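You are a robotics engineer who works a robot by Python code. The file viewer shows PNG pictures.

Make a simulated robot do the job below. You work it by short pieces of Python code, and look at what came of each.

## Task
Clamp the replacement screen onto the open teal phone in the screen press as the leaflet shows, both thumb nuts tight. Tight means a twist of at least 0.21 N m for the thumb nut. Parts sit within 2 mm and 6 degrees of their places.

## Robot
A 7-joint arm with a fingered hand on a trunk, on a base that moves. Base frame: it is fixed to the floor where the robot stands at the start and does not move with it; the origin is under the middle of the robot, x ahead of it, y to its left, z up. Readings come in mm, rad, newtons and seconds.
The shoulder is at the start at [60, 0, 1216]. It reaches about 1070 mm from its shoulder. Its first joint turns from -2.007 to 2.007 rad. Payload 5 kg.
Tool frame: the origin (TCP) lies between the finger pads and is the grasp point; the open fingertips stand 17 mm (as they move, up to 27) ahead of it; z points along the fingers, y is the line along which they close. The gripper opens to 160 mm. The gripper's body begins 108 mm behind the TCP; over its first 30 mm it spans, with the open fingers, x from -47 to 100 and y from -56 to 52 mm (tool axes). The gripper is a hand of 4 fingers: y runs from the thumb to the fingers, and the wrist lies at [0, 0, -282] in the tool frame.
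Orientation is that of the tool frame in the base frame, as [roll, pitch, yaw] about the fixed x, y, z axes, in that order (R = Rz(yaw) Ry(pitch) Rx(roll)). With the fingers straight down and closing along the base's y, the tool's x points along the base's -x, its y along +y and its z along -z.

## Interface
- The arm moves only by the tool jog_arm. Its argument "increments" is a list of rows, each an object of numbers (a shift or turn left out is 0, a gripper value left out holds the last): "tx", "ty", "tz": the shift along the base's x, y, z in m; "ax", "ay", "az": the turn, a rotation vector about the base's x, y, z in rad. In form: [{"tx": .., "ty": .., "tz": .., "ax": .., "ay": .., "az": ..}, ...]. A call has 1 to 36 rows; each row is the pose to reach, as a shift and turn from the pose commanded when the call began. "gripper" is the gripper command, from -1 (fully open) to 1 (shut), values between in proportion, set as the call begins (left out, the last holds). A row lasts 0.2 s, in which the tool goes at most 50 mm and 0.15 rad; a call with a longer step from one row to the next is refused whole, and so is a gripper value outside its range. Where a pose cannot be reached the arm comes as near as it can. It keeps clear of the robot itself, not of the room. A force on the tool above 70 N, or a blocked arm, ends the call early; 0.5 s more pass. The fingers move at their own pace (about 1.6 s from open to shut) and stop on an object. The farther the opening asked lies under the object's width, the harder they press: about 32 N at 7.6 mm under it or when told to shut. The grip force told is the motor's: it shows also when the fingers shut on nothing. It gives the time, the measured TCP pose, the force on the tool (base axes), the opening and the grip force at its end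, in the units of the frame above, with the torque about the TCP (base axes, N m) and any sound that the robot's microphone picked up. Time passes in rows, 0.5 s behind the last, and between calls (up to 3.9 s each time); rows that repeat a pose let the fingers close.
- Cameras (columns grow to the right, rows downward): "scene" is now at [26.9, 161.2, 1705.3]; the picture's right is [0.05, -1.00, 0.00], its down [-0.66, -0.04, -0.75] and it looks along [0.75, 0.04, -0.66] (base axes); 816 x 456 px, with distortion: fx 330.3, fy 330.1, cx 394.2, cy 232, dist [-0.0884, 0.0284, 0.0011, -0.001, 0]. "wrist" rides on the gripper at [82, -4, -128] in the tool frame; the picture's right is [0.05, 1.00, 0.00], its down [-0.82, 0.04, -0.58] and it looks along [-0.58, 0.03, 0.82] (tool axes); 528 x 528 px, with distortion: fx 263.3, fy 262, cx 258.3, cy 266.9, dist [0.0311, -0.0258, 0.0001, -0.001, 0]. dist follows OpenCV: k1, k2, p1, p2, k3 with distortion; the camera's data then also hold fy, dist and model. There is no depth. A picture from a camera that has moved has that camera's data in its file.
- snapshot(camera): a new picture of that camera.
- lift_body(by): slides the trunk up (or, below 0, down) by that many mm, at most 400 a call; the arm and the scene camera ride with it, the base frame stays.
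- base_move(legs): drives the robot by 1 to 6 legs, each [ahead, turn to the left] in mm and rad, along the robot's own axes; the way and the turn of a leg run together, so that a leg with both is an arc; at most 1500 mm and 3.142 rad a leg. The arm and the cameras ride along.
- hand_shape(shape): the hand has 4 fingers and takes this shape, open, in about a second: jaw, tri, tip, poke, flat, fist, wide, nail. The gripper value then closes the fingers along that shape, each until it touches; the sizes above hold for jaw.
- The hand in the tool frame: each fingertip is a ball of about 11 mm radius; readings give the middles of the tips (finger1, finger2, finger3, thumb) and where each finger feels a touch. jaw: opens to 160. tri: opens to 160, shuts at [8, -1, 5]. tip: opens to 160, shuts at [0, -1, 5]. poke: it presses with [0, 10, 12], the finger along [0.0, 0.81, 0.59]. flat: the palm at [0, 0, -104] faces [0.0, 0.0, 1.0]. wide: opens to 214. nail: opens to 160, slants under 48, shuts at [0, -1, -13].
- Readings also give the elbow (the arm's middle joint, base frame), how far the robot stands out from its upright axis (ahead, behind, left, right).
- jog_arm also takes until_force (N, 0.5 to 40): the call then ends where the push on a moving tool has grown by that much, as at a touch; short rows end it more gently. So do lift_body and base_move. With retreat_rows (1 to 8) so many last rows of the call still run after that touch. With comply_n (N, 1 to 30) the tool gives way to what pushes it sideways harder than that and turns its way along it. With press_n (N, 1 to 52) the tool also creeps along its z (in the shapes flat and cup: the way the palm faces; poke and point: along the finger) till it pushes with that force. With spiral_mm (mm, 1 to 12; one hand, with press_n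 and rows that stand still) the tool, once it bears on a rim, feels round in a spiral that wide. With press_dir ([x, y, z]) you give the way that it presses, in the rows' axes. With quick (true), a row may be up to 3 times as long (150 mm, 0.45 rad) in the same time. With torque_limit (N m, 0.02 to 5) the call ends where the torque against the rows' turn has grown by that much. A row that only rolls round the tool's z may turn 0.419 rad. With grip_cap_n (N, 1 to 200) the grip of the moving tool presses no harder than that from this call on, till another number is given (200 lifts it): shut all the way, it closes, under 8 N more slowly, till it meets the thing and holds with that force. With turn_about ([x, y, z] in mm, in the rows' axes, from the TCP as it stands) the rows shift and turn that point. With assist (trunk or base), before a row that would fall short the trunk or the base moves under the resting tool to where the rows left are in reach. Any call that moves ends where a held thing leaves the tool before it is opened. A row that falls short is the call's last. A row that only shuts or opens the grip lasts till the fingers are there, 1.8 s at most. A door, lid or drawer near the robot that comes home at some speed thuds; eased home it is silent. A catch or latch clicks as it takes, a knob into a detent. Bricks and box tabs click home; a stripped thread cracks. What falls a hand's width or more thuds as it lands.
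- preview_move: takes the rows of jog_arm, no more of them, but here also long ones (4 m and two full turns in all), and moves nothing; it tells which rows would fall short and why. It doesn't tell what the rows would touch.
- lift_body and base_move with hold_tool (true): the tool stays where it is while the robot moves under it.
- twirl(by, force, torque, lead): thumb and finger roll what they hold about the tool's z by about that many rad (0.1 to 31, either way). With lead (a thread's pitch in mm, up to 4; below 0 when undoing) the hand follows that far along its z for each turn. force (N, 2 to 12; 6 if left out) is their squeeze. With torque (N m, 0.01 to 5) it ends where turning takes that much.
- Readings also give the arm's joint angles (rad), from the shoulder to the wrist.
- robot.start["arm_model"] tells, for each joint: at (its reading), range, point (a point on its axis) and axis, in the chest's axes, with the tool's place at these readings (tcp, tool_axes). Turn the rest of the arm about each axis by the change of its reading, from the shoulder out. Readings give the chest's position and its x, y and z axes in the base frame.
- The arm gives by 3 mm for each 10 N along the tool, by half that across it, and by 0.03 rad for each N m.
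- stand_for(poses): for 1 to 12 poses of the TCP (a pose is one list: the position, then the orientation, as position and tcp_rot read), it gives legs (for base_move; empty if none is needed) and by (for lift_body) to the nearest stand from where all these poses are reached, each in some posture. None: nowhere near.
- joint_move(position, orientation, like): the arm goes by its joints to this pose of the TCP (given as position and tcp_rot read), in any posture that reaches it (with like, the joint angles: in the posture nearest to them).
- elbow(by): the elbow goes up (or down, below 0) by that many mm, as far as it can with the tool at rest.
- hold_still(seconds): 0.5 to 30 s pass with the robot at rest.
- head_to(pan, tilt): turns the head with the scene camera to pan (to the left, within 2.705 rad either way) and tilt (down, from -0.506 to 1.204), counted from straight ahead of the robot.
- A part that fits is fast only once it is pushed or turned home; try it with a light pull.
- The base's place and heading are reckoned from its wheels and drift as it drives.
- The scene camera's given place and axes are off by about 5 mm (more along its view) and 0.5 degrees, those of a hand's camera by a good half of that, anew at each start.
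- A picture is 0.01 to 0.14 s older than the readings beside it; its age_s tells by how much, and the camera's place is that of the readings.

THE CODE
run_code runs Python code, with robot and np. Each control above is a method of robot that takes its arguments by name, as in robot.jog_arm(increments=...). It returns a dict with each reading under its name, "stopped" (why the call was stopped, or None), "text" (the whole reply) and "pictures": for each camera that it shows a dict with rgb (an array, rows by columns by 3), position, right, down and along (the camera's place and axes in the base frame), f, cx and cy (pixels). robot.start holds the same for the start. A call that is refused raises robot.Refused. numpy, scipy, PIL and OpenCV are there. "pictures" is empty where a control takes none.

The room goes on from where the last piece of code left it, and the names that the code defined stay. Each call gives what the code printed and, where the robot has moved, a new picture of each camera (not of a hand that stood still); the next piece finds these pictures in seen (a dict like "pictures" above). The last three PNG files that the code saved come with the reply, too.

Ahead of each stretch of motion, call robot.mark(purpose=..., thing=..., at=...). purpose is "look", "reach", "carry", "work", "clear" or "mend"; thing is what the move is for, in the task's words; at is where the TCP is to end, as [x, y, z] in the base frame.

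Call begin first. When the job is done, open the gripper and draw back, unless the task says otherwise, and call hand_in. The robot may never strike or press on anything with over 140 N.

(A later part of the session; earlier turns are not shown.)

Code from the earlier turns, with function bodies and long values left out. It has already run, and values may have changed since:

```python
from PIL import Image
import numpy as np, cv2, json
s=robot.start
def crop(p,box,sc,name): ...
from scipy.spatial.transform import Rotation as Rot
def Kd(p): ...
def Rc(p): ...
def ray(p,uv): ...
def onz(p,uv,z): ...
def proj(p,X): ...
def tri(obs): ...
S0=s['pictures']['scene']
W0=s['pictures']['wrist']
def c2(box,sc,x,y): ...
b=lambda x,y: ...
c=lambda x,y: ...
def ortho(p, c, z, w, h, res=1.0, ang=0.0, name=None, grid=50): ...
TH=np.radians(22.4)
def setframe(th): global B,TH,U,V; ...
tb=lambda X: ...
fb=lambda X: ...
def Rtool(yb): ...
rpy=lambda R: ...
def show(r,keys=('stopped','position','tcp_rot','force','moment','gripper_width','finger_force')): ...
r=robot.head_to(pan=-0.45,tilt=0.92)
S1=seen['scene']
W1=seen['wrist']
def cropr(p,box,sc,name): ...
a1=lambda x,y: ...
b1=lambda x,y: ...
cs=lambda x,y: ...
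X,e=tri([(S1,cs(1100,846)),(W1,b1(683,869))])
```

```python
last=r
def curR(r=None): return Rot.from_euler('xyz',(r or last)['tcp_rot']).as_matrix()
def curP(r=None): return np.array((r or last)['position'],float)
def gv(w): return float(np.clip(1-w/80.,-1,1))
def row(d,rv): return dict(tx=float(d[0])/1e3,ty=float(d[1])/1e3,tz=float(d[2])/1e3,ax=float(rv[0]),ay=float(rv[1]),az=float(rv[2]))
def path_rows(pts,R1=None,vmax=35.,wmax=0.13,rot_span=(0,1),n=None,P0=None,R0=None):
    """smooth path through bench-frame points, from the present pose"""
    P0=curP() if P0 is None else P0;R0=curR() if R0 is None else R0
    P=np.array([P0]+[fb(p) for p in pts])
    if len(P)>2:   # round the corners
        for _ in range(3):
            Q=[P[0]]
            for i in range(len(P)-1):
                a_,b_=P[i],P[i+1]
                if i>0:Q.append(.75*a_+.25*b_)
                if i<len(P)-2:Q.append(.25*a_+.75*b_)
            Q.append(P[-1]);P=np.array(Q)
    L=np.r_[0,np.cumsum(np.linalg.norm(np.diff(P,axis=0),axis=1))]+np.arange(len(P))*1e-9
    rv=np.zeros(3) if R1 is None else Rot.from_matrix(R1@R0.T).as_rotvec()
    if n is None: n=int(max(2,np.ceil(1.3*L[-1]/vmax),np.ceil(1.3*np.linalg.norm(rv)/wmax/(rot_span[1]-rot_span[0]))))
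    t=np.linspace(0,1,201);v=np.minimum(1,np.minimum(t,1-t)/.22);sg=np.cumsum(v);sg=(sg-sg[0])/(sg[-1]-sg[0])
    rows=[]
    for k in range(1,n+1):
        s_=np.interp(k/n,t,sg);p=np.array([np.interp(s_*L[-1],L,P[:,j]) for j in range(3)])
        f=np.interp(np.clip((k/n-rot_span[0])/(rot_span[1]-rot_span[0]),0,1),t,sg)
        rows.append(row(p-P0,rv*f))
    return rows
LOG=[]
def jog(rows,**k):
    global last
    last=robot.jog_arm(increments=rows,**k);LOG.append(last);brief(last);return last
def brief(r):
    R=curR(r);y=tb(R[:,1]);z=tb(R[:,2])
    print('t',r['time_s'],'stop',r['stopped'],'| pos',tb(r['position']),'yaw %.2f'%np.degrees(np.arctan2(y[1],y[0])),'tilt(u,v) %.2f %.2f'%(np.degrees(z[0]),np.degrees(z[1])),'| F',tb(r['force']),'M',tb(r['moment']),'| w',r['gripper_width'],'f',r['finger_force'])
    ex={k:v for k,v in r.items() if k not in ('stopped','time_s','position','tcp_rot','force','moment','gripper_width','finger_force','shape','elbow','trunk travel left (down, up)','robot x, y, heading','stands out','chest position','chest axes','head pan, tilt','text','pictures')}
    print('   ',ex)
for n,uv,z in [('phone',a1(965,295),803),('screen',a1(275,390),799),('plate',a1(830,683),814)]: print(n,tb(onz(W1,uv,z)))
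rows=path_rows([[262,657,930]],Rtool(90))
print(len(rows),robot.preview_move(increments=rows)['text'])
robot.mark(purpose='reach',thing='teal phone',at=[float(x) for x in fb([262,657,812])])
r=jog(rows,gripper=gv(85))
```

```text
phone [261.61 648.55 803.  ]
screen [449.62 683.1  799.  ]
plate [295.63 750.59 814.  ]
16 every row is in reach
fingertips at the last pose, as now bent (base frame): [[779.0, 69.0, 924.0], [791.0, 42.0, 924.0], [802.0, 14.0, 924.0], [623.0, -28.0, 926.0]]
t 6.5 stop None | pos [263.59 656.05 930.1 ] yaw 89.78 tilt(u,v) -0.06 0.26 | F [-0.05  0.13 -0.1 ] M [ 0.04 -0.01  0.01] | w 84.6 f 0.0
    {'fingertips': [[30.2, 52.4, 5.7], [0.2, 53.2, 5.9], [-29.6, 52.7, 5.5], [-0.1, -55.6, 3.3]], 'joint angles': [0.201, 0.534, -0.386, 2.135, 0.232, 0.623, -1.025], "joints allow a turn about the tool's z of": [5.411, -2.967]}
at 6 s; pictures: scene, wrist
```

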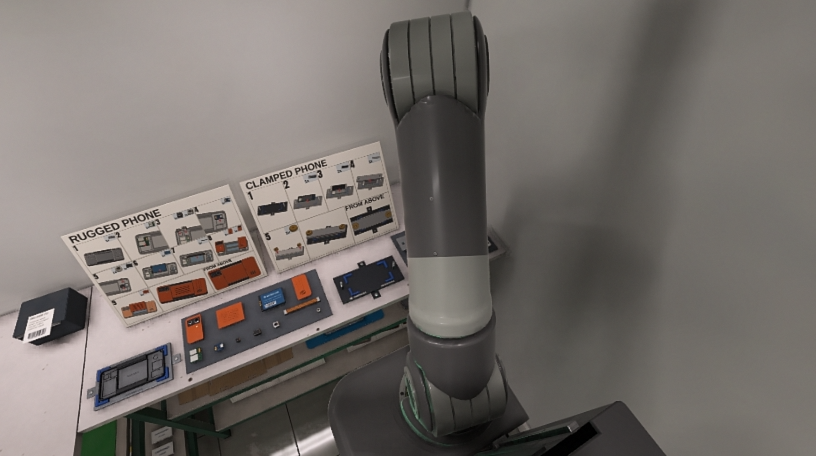

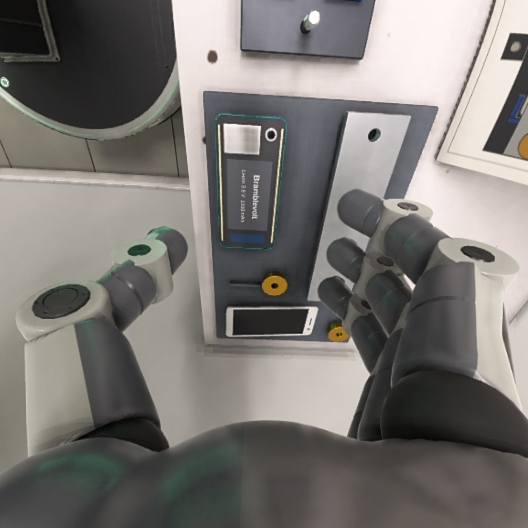

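```python
W2=seen['wrist'];R2=last
crop(W2,(190,0,450,260),5,'a.png')
crop(W2,(190,255,370,375),7,'b.png')
ortho(W2,fb([310,710,0]),794,440,260,0.33,TH,'c.png',20)
```

```text
at 6 s; pictures: a.png, b.png, c.png
```

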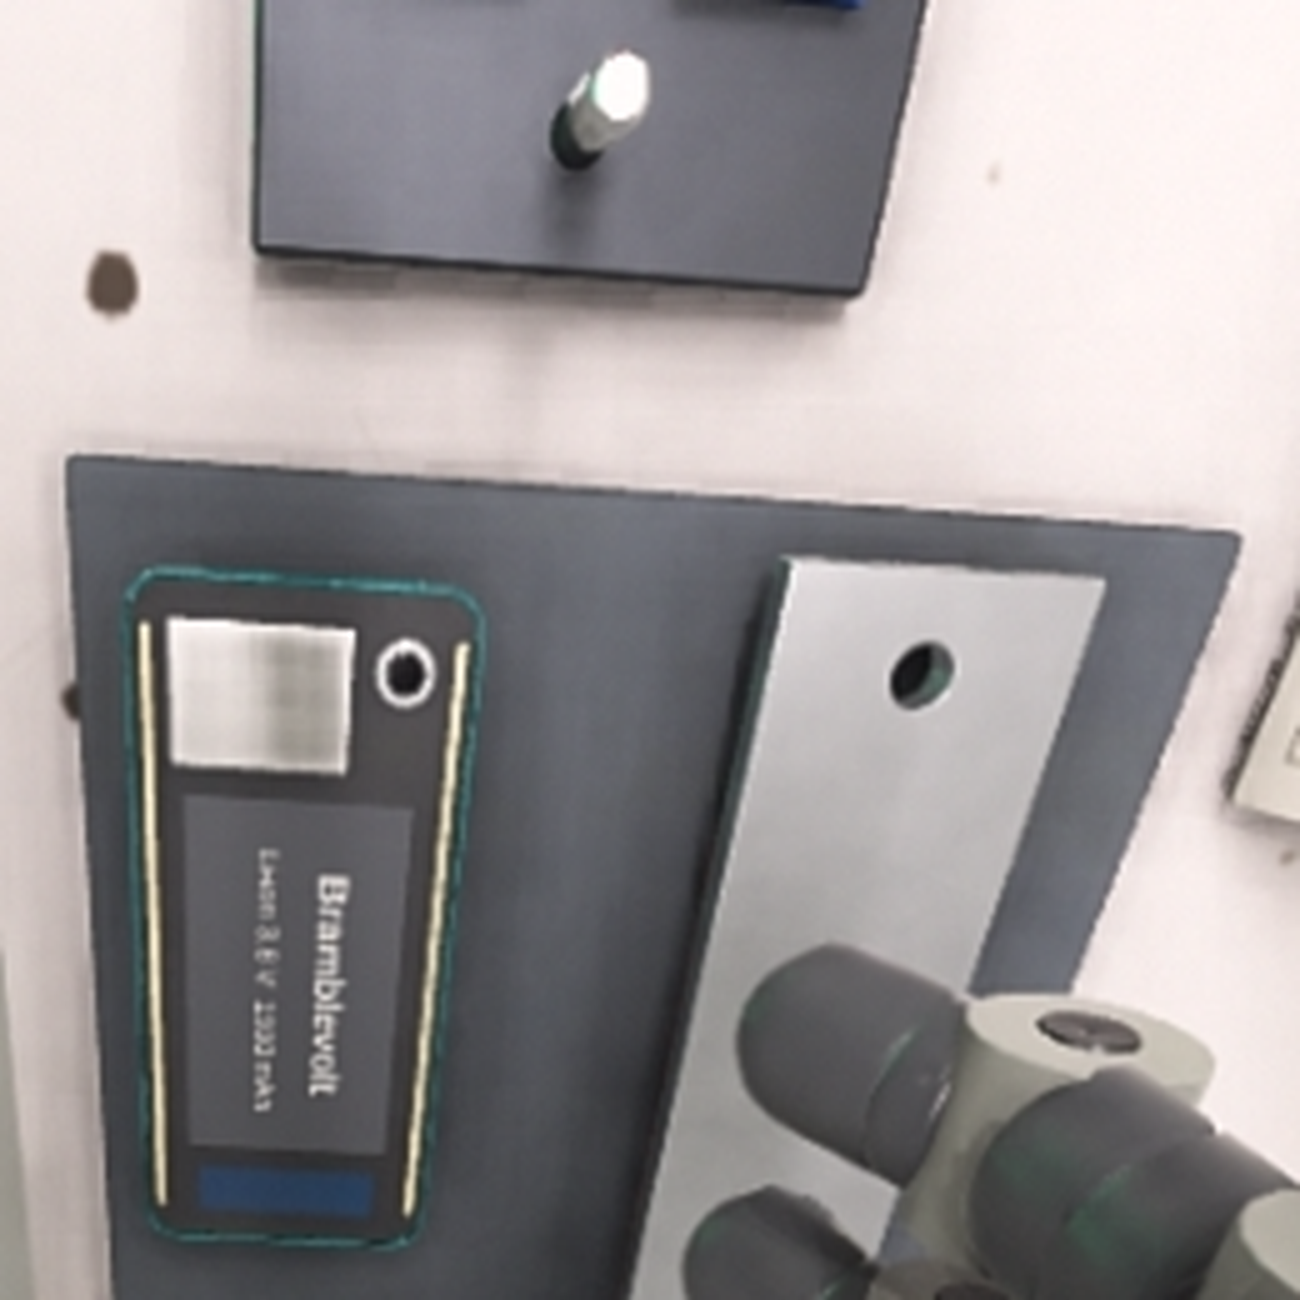

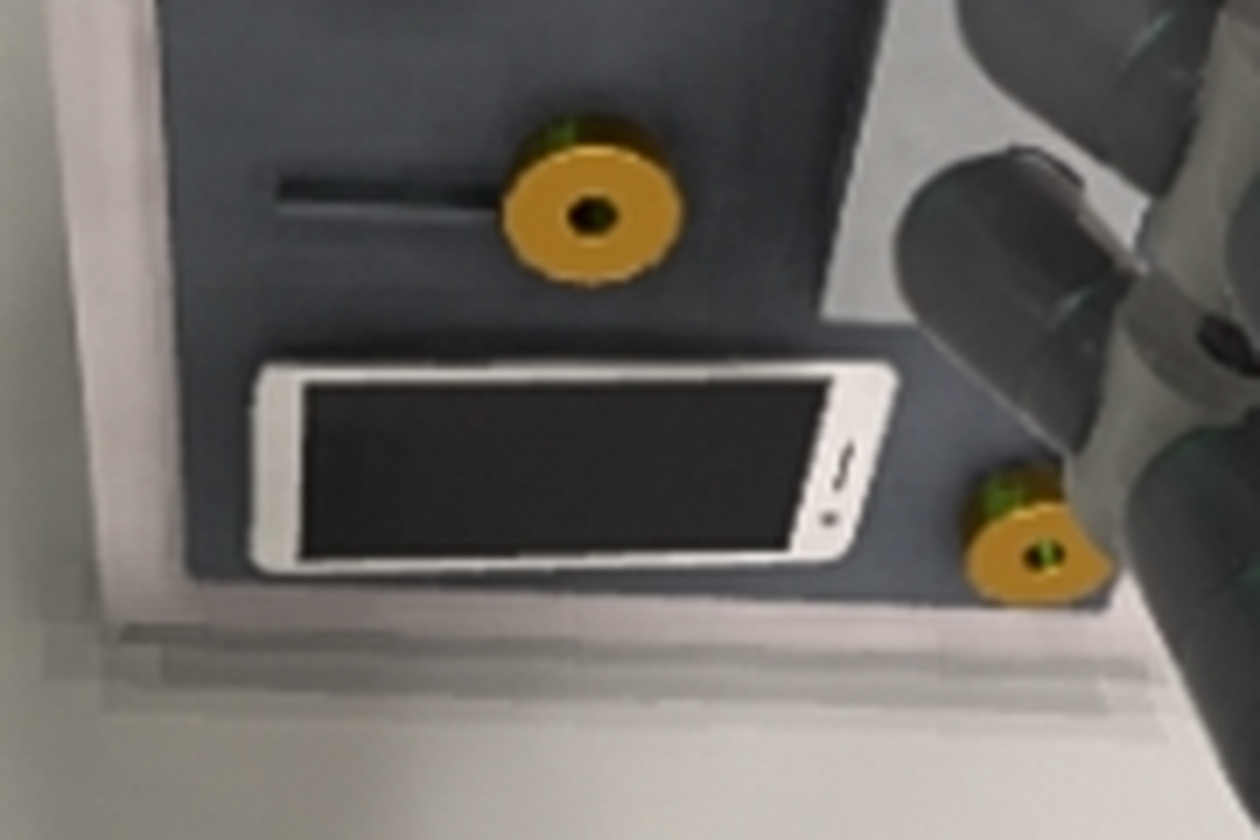

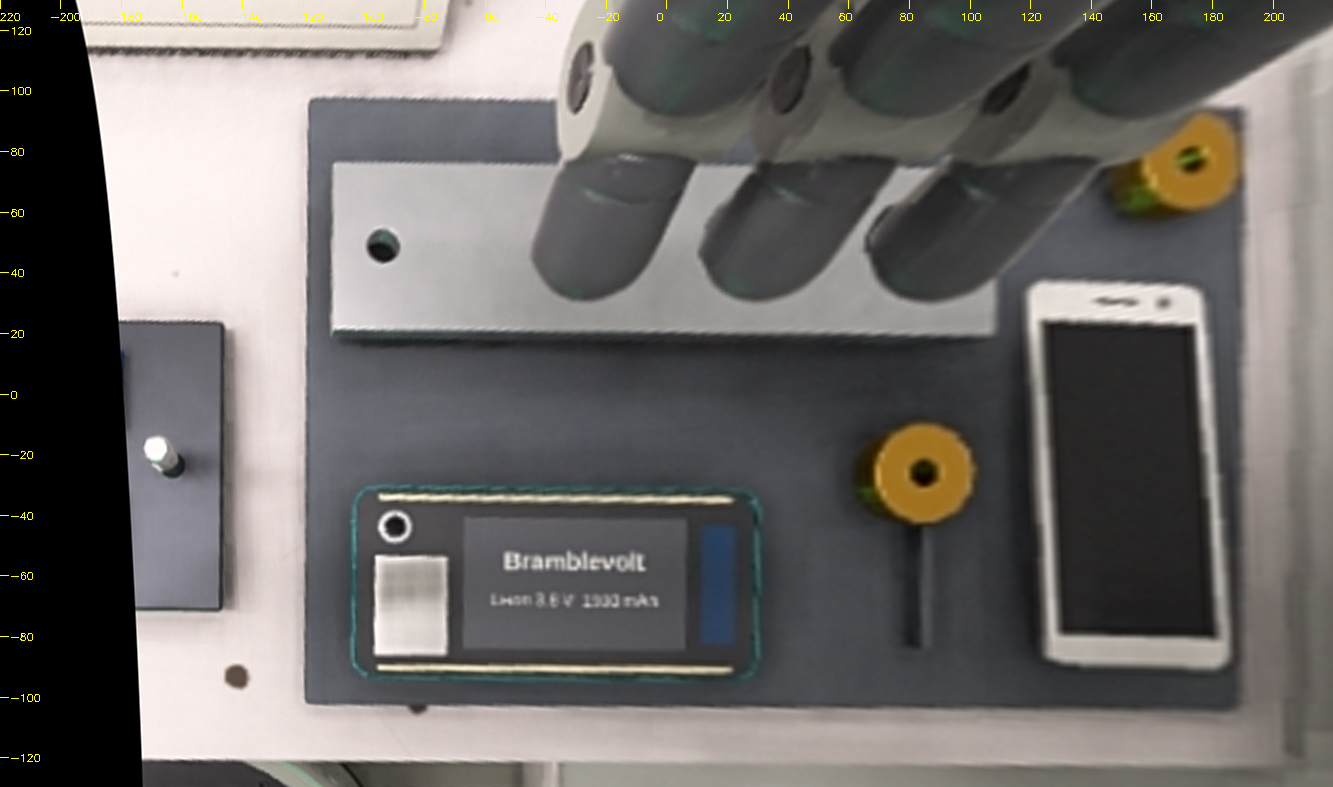

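```python
a2=lambda x,y:c2((190,0),5,x,y); b2=lambda x,y:c2((190,255),7,x,y)
c1=lambda x,y:c2((330,80),7,1294-x,909-y)
pairs=dict(nutA=(a1(534,419),b2(592,215)),nutB=(a1(311,738),b2(1043,555)),holeL=(a1(1111,703),a2(922,675)),
matFL=(a1(1270,139),a2(67,456)),matBL=(a1(1142,842),a2(1242,536)),matFR=(a1(33,44),b2(187,578)),matBR=(a1(241,785),b2(1108,608)),
cam=(a1(1137,393),a2(405,673)),sh1=(a1(1099,209),a2(172,765)),sh2=(a1(1168,358),a2(356,630)),
d_nr=(a1(124,167),b2(298,561)),d_nl=(a1(329,185),b2(302,383)),d_fr=(a1(240,571),b2(791,551)),d_fl=(a1(408,588),b2(833,376)),
plFR=(a1(487,577),b2(820,319)),plFL=(a1(1174,626),a2(791,559)),plBL=(a1(1149,781),a2(1106,577)),
rod=(a1(487,173),b2(278,208)),stain=(b1(623,1220),a2(112,284)),studR=(c1(1070,391),a2(622,85)),prFR=(c1(1147,733),a2(254,245)),prBR=(c1(1270,199),a2(864,289)))
for n,(p1,p2) in pairs.items():
    X,e=tri([(W1,p1),(W2,p2)]);print(n,tb(X),e)
for uv in [(5,170),(100,175),(185,180)]:print(tb(onz(W2,uv,0)))
crop(W2,(0,140,200,220),6,'a.png')
crop(W1,(0,0,180,340),4,'b.png')
```

```text
nutA [372.89 681.39 821.16] [0.84, 0.84]
nutB [453.34 774.72 820.15] [1.02, 1.02]
holeL [211.8  745.97 827.79] [0.72, 0.72]
matFL [190.42 611.19 810.41] [0.37, 0.37]
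matBL [191.41 799.76 808.46] [0.97, 0.97]
matFR [486.56 608.31 804.05] [1.01, 1.01]
matBR [489.66 800.88 802.13] [0.67, 0.67]
cam [216.05 665.29 823.8 ] [0.76, 0.76]
sh1 [231.35 627.53 824.45] [0.31, 0.31]
sh2 [209.98 656.92 826.9 ] [0.55, 0.55]
d_nr [464.35 632.32 817.71] [1.02, 1.02]
d_nl [415.44 633.44 819.  ] [0.96, 0.96]
d_fr [467.09 729.43 809.07] [0.57, 0.57]
d_fl [419.97 731.06 807.99] [1.0, 1.0]
plFR [390.25 721.38 825.47] [1.05, 1.05]
plFL [197.24 721.98 828.2 ] [1.17, 1.17]
plBL [197.04 769.02 829.44] [0.83, 0.83]
rod [378.46 629.13 815.3 ] [0.7, 0.7]
stain [169.05 619.15 810.27] [0.29, 0.29]
studR [150.71 683.8  854.73] [0.98, 0.98]
prFR [164.46 640.61 819.59] [0.71, 0.71]
prBR [164.33 727.28 816.32] [0.55, 0.55]
[ 508.42 -305.9     0.  ]
[511.89  55.44   0.  ]
[514.38 382.2    0.  ]
at 6 s; pictures: a.png, b.png
```

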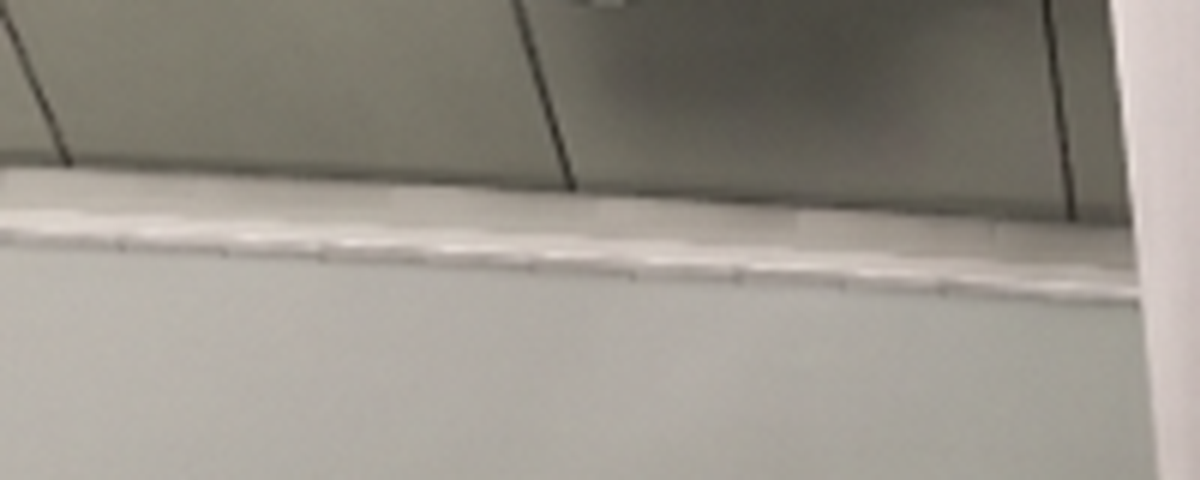

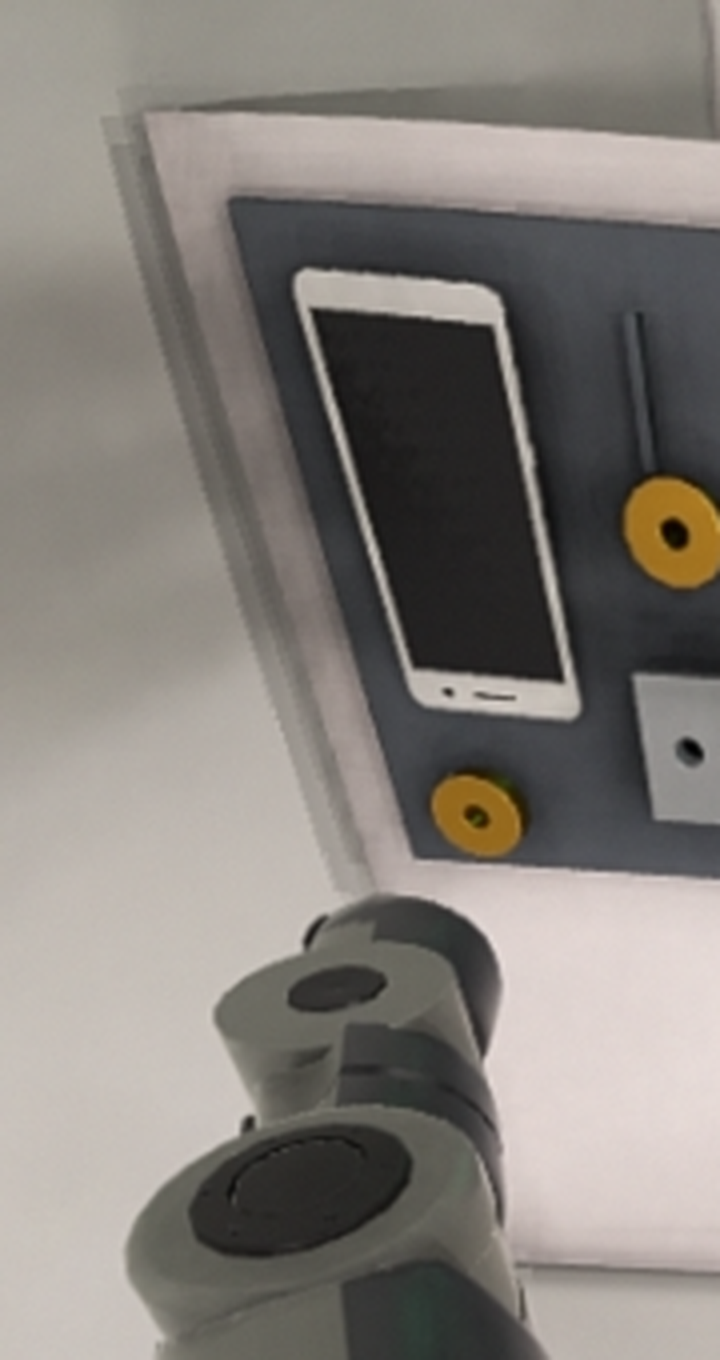

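```python
from scipy.optimize import least_squares
def tipsov(p,r,name=None,box=(0,100,528,400),sc=2.6,rad=11):
    im=Image.fromarray(p['rgb']).crop(box);im=np.array(im.resize((int(im.width*sc),int(im.height*sc)),Image.LANCZOS))
    R=curR(r);P=curP(r)
    for t in r['fingertips']:
        C=P+R@np.array(t);d=C-p['position'];D=np.linalg.norm(d);d/=D
        e1=np.cross(d,[1,0,0.]);e1/=np.linalg.norm(e1);e2=np.cross(d,e1)
        for a in np.linspace(0,2*np.pi,40):
            uv=proj(p,C+rad*(np.cos(a)*e1+np.sin(a)*e2))[0]
            cv2.circle(im,(int((uv[0]+.5-box[0])*sc),int((uv[1]+.5-box[1])*sc)),1,(255,0,0),-1)
    if name:Image.fromarray(im).save(name)
    return im
tipsov(W2,R2,'a.png',(120,160,420,340),4.5)
R1_=dict(position=[753.9, 24.0, 1043.4],tcp_rot=[-3.141, -0.001, -2.743],fingertips=[[30.1, 90.3, 5.9], [0.4, 90.3, 5.7], [-30.1, 89.9, 6.3], [-0.3, -92.2, 3.6]])
tipsov(W1,R1_,'b.png',(40,160,500,340),3)
for p,r_ in [(W0,s),(W1,R1_),(W2,R2)]:
    print(curR(r_).T@(p['position']-curP(r_)),(Rc(p)@curR(r_)).round(4).tolist())
```

```text
[  82.88   -3.98 -125.59] [[0.0517, 0.9987, -0.0004], [-0.8151, 0.042, -0.5778], [-0.577, 0.0302, 0.8162]]
[  81.07   -4.18 -126.12] [[0.0526, 0.9986, -0.0002], [-0.8155, 0.0428, -0.5772], [-0.5764, 0.0305, 0.8166]]
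[  81.44   -3.63 -126.94] [[0.052, 0.9986, 0.0007], [-0.8171, 0.0429, -0.575], [-0.5742, 0.0294, 0.8182]]
at 6 s; pictures: a.png, b.png
```

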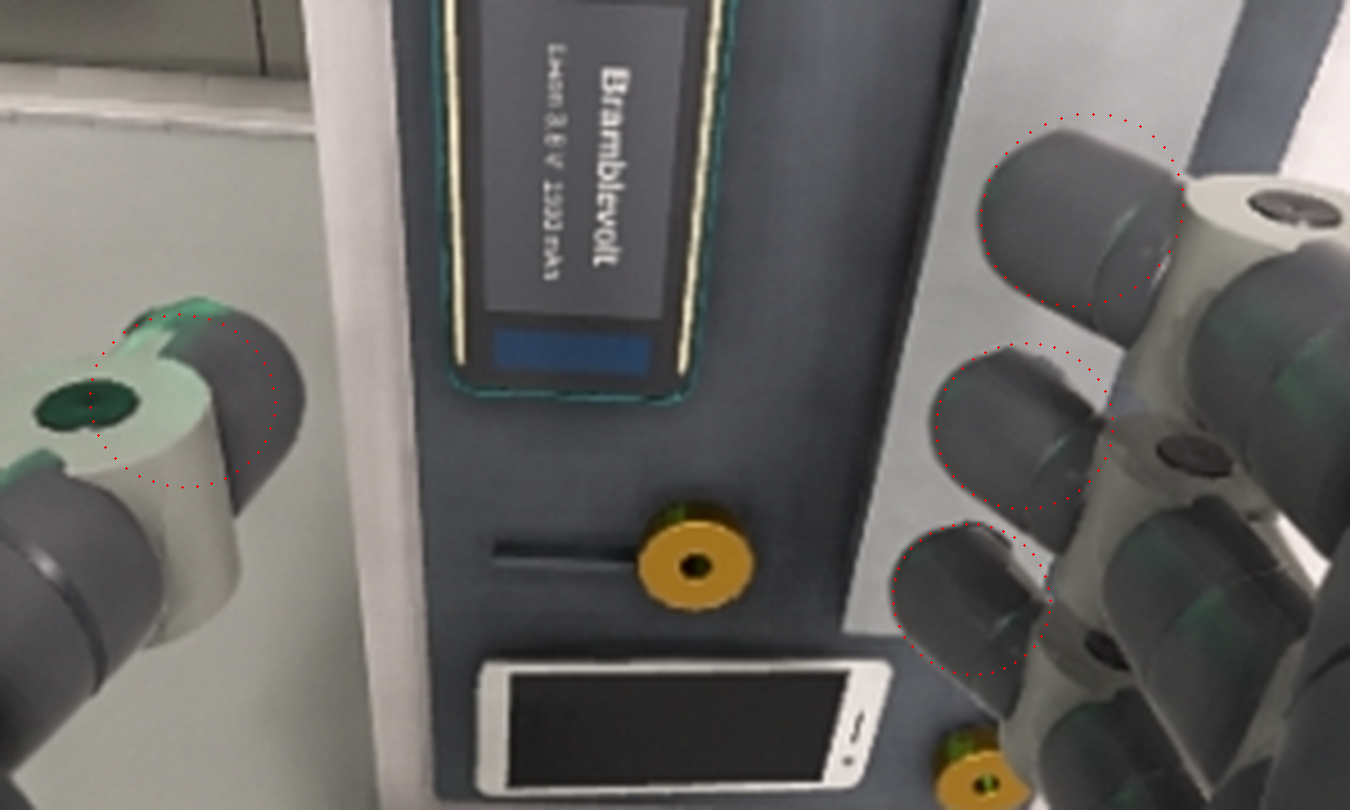

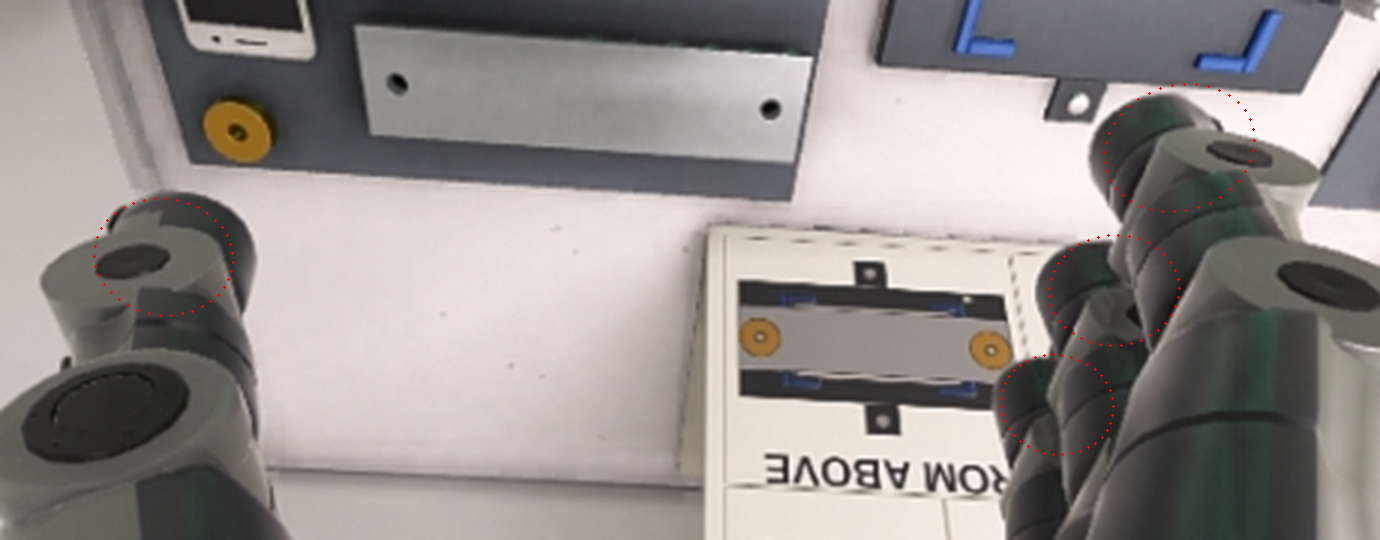

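```python
PICS={'W0':W0,'W1':W1,'W2':W2};OBS={}
for n,(p1,p2) in pairs.items(): OBS[n]={'W1':p1,'W2':p2}
for n,uv in dict(nutA=c(591,404),nutB=c(390,668),matFR=c(106,274),matBR=c(298,693),rod=c(517,250),d_nr=c(213,356),d_nl=c(388,316),d_fr=c(305,555),d_fl=c(463,521),plFR=c(561,524)).items(): OBS[n]['W0']=uv
OBS['holeR']={'W0':c(627,566),'W1':a1(550,665)}
PLANES=[['matFL','matBL','matFR','matBR'],['plFR','plFL','plBL','holeL','holeR'],['nutA','nutB'],['prFR','prBR'],['sh1','sh2'],['d_nr','d_nl'],['d_fr','d_fl']]
ODO={'W0'}
def corr(p,m,e=None):
    R=Rc(p);q=dict(p)
    pos=np.array(p['position'])+R.T@m[:3];R=Rot.from_rotvec(m[3:6]).as_matrix()@R
    if e is not None: pos=pos+e[:3];R=R@Rot.from_rotvec(e[3:6]).as_matrix().T
    q['position']=pos;q['right'],q['down'],q['along']=R;return q
def bundle(verbose=True,extra=None,sp=0.6,sr=0.0015,px=0.35):
    global MOUNT,CP,PT
    names=list(OBS);pn=list(PICS)
    X0=np.array([tri([(PICS[k],uv) for k,uv in OBS[n].items()])[0] for n in names])
    def un(x): return x[:6],x[6:6+6*len(pn)].reshape(-1,6),x[6+6*len(pn):].reshape(-1,3)
    def res(x):
        m,E,X=un(x);out=[m[:3]/2.5,m[3:]/0.005]
        for k,e in zip(pn,E):
            out.append(e/(np.array([5,5,sp,sr,sr,.008]) if k in ODO else np.array([sp]*3+[sr]*3)))
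            ids=[i for i,n in enumerate(names) if k in OBS[n]]
            if ids: out.append(((proj(corr(PICS[k],m,e),X[ids])-np.array([OBS[names[i]][k] for i in ids]))/px).ravel())
        for pl in PLANES:
            z=np.array([X[names.index(n),2] for n in pl if n in names]);out.append((z-z.mean())/0.15)
        if extra: out.append(np.array(extra(dict(zip(names,X)))))
        return np.concatenate(out)
    x0=np.r_[np.zeros(6+6*len(pn)),X0.ravel()]
    sc=np.r_[np.tile([1,1,1,.003,.003,.003],1+len(pn)),np.ones(X0.size)]
    o=least_squares(res,x0,x_scale=sc,loss='soft_l1',f_scale=2.)
    m,E,X=un(o.x);MOUNT=m;CP={k:corr(PICS[k],m,e) for k,e in zip(pn,E)};PT={n:tb(x) for n,x in zip(names,X)}
    C=np.linalg.inv(o.jac.T@o.jac);sd=np.sqrt(np.diag(C));sm,sE,sX=un(sd)
    print('cost',o.cost,len(o.fun)-len(x0),'mount',m[:3],np.degrees(m[3:]),'+-',sm[:3],np.degrees(sm[3:]))
    if verbose:
        for k,e in zip(pn,E):print(k,e[:3],np.degrees(e[3:]))
        for i,n in enumerate(names):print(n,PT[n],sX[i],[round(float(np.linalg.norm(proj(CP[k],X[i])[0]-uv)),1) for k,uv in OBS[n].items()])
bundle()
```

```text
cost 16.247117658265744 62 mount [ 0.11 -2.36 -1.56] [ 0.24 -0.05  0.02] +- [0.95 1.78 2.3 ] [0.12 0.19 0.24]
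W0 [2.26 4.08 0.16] [ 0.01 -0.02  0.02]
W1 [-0.06 -0.15 -0.06] [-0.01  0.    0.  ]
W2 [ 0.02  0.09 -0.11] [ 0. -0.  0.]
nutA [373.69 681.31 818.34] [1.14 1.25 3.69] [0.1, 0.1, 0.1]
nutB [454.38 775.46 818.35] [1.86 1.67 3.69] [0.1, 0.0, 0.1]
holeL [210.5  747.34 822.9 ] [0.98 0.95 3.69] [0.2, 0.1]
matFL [188.71 609.72 802.23] [1.05 0.91 3.75] [0.1, 0.0]
matBL [189.87 802.54 802.25] [1.25 1.24 3.76] [0.4, 0.2]
matFR [487.42 607.71 802.25] [1.54 2.1  3.75] [0.3, 0.3, 0.5]
matBR [489.6  800.93 802.21] [2.14 1.88 3.76] [0.3, 0.5, 0.2]
cam [214.98 665.23 816.73] [0.83 0.81 4.04] [0.1, 0.1]
sh1 [230.66 626.59 818.4 ] [0.91 0.83 3.84] [0.3, 0.3]
sh2 [208.82 656.73 818.42] [0.84 0.82 3.84] [0.3, 0.2]
d_nr [464.99 631.87 816.47] [1.43 1.85 3.65] [0.1, 0.3, 0.2]
d_nl [416.69 632.95 816.47] [1.24 1.55 3.65] [0.2, 0.3, 0.4]
d_fr [467.98 729.62 807.31] [1.74 1.79 3.76] [0.3, 0.4, 0.3]
d_fl [419.74 730.88 807.28] [1.51 1.5  3.76] [0.4, 0.2, 0.3]
plFR [391.11 721.71 822.89] [1.35 1.33 3.68] [0.1, 0.1, 0.0]
plFL [195.68 722.73 822.89] [0.89 0.94 3.69] [0.4, 0.2]
plBL [195.51 771.54 822.91] [1.09 1.09 3.69] [0.4, 0.2]
rod [380.48 628.39 810.16] [1.12 1.39 3.72] [0.4, 0.4, 0.3]
stain [166.58 617.81 800.81] [1.12 0.99 4.3 ] [0.1, 0.1]
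studR [147.07 684.51 845.18] [0.92 1.24 4.3 ] [0.4, 0.2]
prFR [161.61 639.84 809.87] [1.02 1.01 4.19] [0.3, 0.2]
prBR [161.97 728.72 809.87] [1.01 1.2  4.19] [0.3, 0.2]
holeR [376.93 745.93 822.9 ] [1.43 1.25 3.69] [0.1, 0.0]
at 6 s; pictures: none, as the robot has not moved
```

```python
def ort(p,cu,cv,z,w,h,res,grid=10):
    im=ortho(p,fb([cu,cv,0]),z,w,h,res,TH,None,0).copy();H,W=im.shape[:2]
    for g in np.arange(np.ceil((cu-w/2)/grid)*grid,cu+w/2,grid):
        x0=int(round(W/2+(g-cu)/res));cv2.line(im,(x0,0),(x0,7),(255,0,0),1);cv2.putText(im,str(int(g)),(x0-11,19),0,.38,(255,0,0),1)
    for g in np.arange(np.ceil((cv-h/2)/grid)*grid,cv+h/2,grid):
        y0=int(round(H/2-(g-cv)/res));cv2.line(im,(0,y0),(7,y0),(255,0,0),1);cv2.putText(im,str(int(g)),(9,y0+4),0,.38,(255,0,0),1)
    return im
def save(name,*ims,ax=0): Image.fromarray(np.concatenate(ims,ax)).save(name)
save('a.png',ort(CP['W1'],263,648,817,160,90,1/7),ort(CP['W2'],263,648,817,160,90,1/7))
save('b.png',ort(CP['W1'],65,685,812,220,120,1/6))
for uv in [(11.3,167.3),(95.2,171.4),(178.3,176.3)]:print('skirt foot',tb(onz(CP['W2'],uv,0)))
for z in (60,80,100):print('skirt top',z,tb(onz(CP['W2'],(105,186),z)),tb(onz(CP['W0'],(150+150/3,250/3),z)))
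crop(W0,(170,0,290,200),7,'c.png')
```

```text
skirt foot [ 499.42 -275.47    0.  ]
skirt foot [500.96  41.84   0.  ]
skirt foot [503.15 358.58   0.  ]
skirt top 60 [535.53  96.49  60.  ] [561.35 242.41  60.  ]
skirt top 80 [528.39 107.64  80.  ] [557.89 243.31  80.  ]
skirt top 100 [521.24 118.78 100.  ] [554.43 244.21 100.  ]
at 6 s; pictures: a.png, b.png, c.png
```

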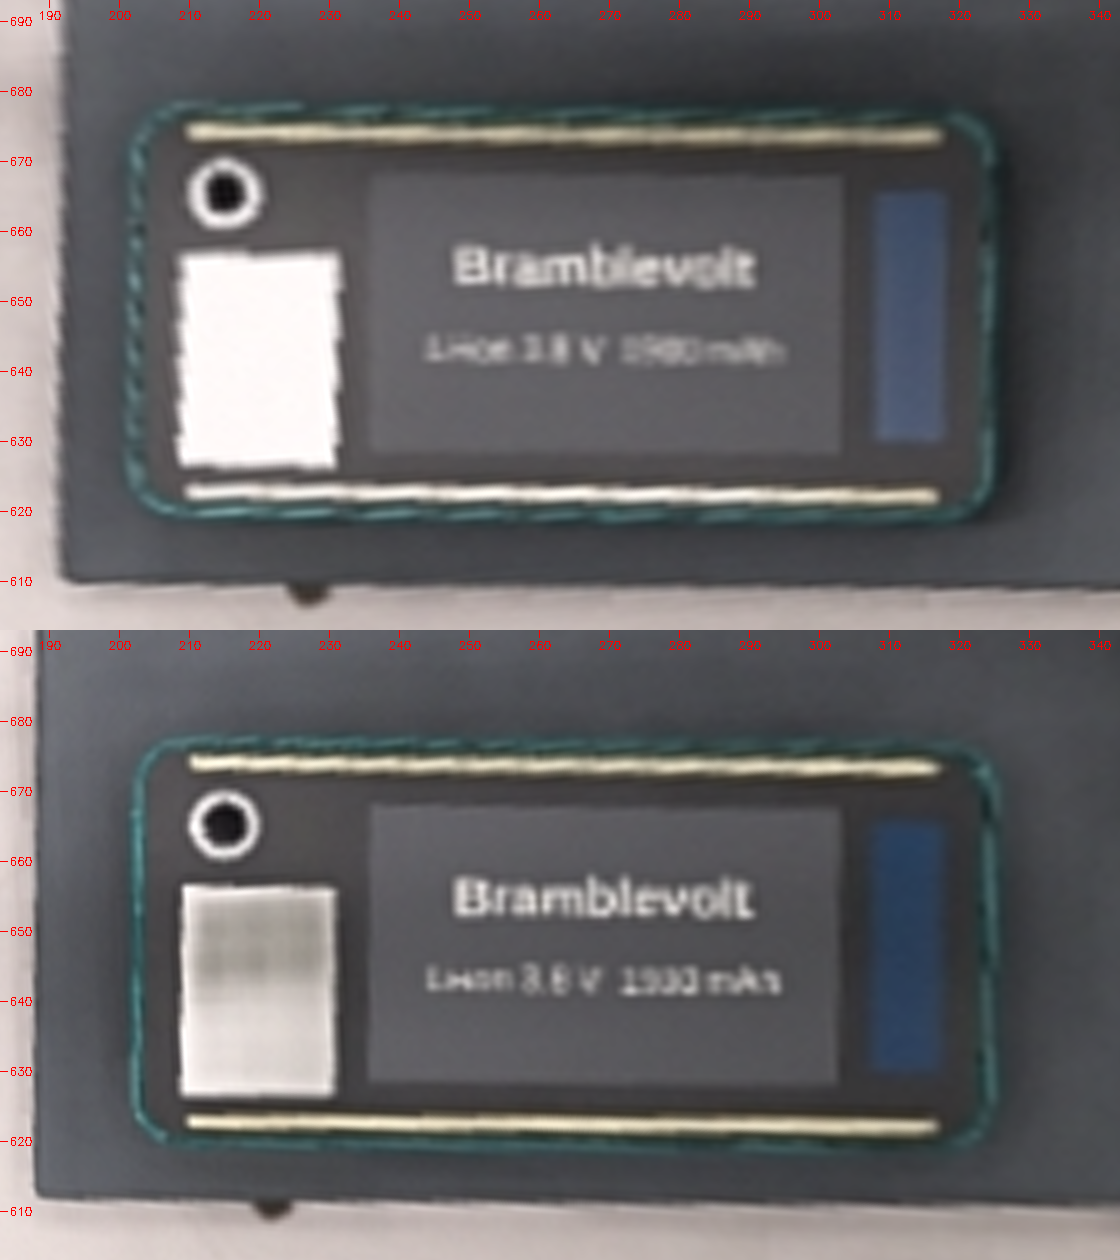

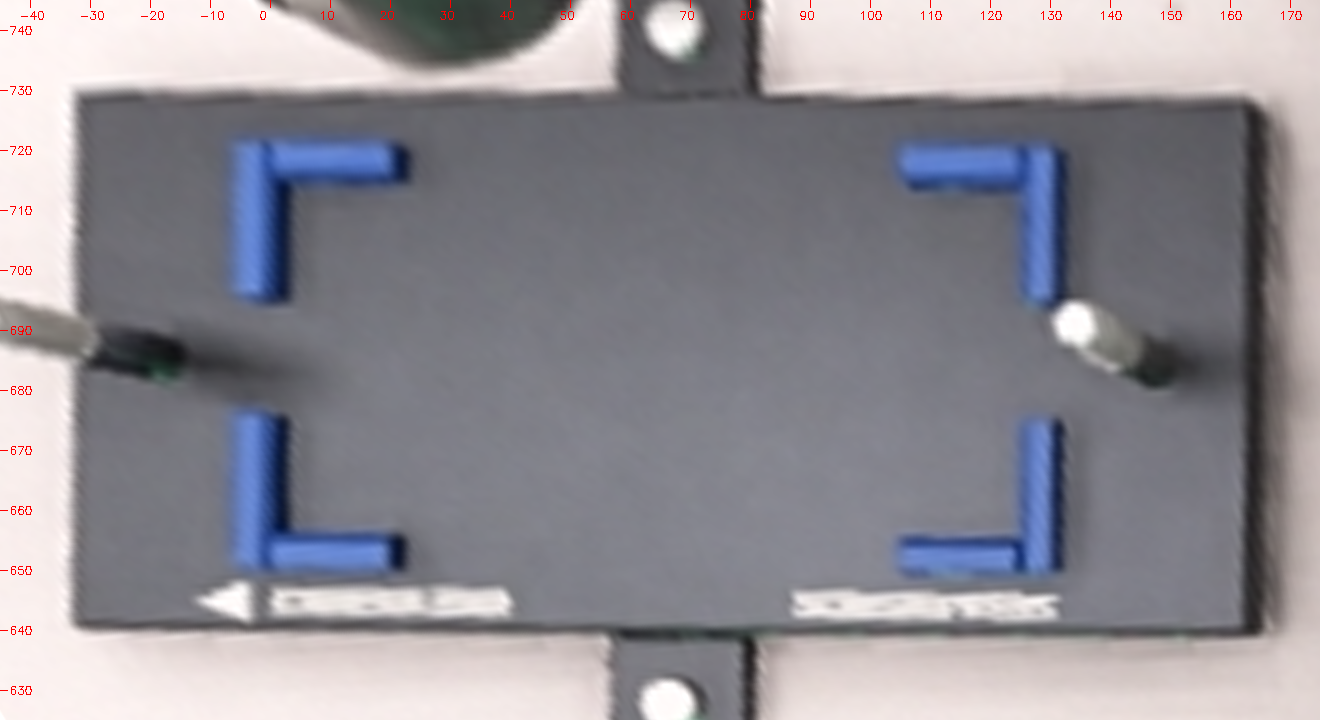

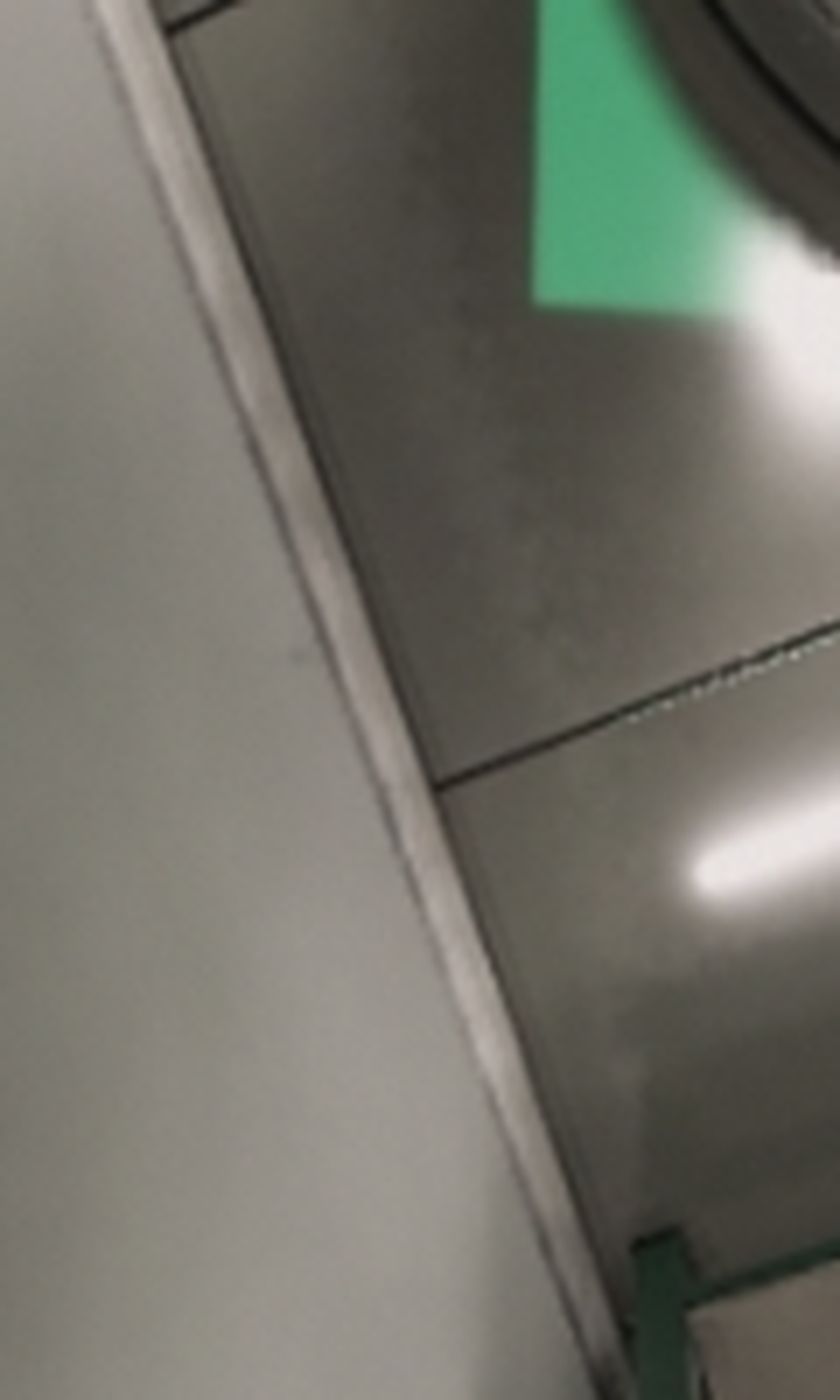

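```python
setframe(TH)
rows=path_rows([[263.6,648.5,885],[263.6,648.5,845]],Rtool(89.65),vmax=30)
r=jog(rows,gripper=gv(78))
```

```text
t 7.7 stop None | pos [262.02 648.05 846.1 ] yaw 89.78 tilt(u,v) 0.06 -0.26 | F [ 0.43  0.26 -0.3 ] M [ 0.01  0.01 -0.01] | w 77.1 f 0.0
    {'fingertips': [[29.9, 49.1, 5.8], [0.0, 49.0, 6.4], [-30.0, 48.9, 5.7], [-0.7, -51.5, 4.0]], 'joint angles': [0.288, 0.717, -0.284, 2.124, 0.422, 0.428, -1.1], "joints allow a turn about the tool's z of": [5.061, -3.142]}
at 8 s; pictures: scene, wrist
```

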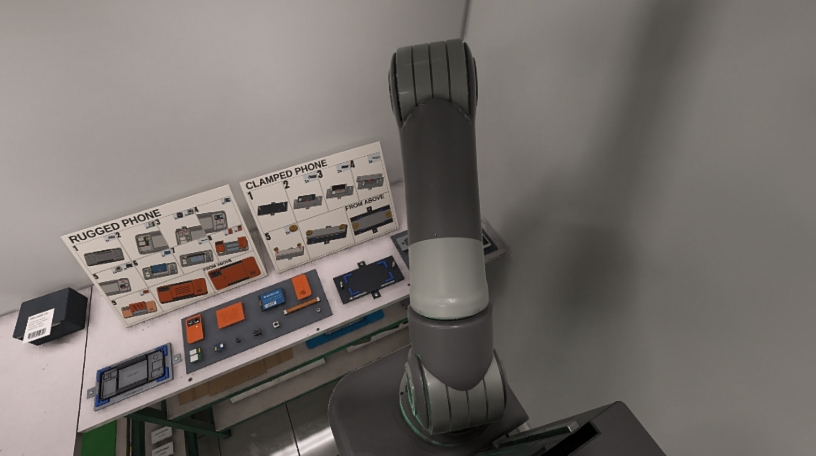

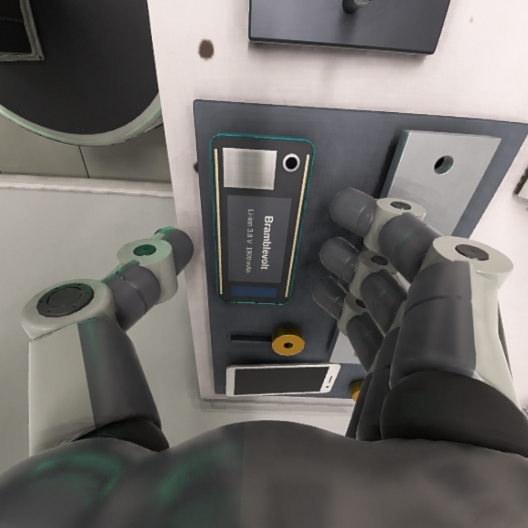

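```python
W3=seen['wrist'];R3=last
Q=corr(W3,MOUNT)
tipsov(Q,R3,'a.png',(120,40,440,360),4)
save('b.png',ort(Q,263,648,817,170,120,1/7))
```

```text
at 8 s; pictures: a.png, b.png
```

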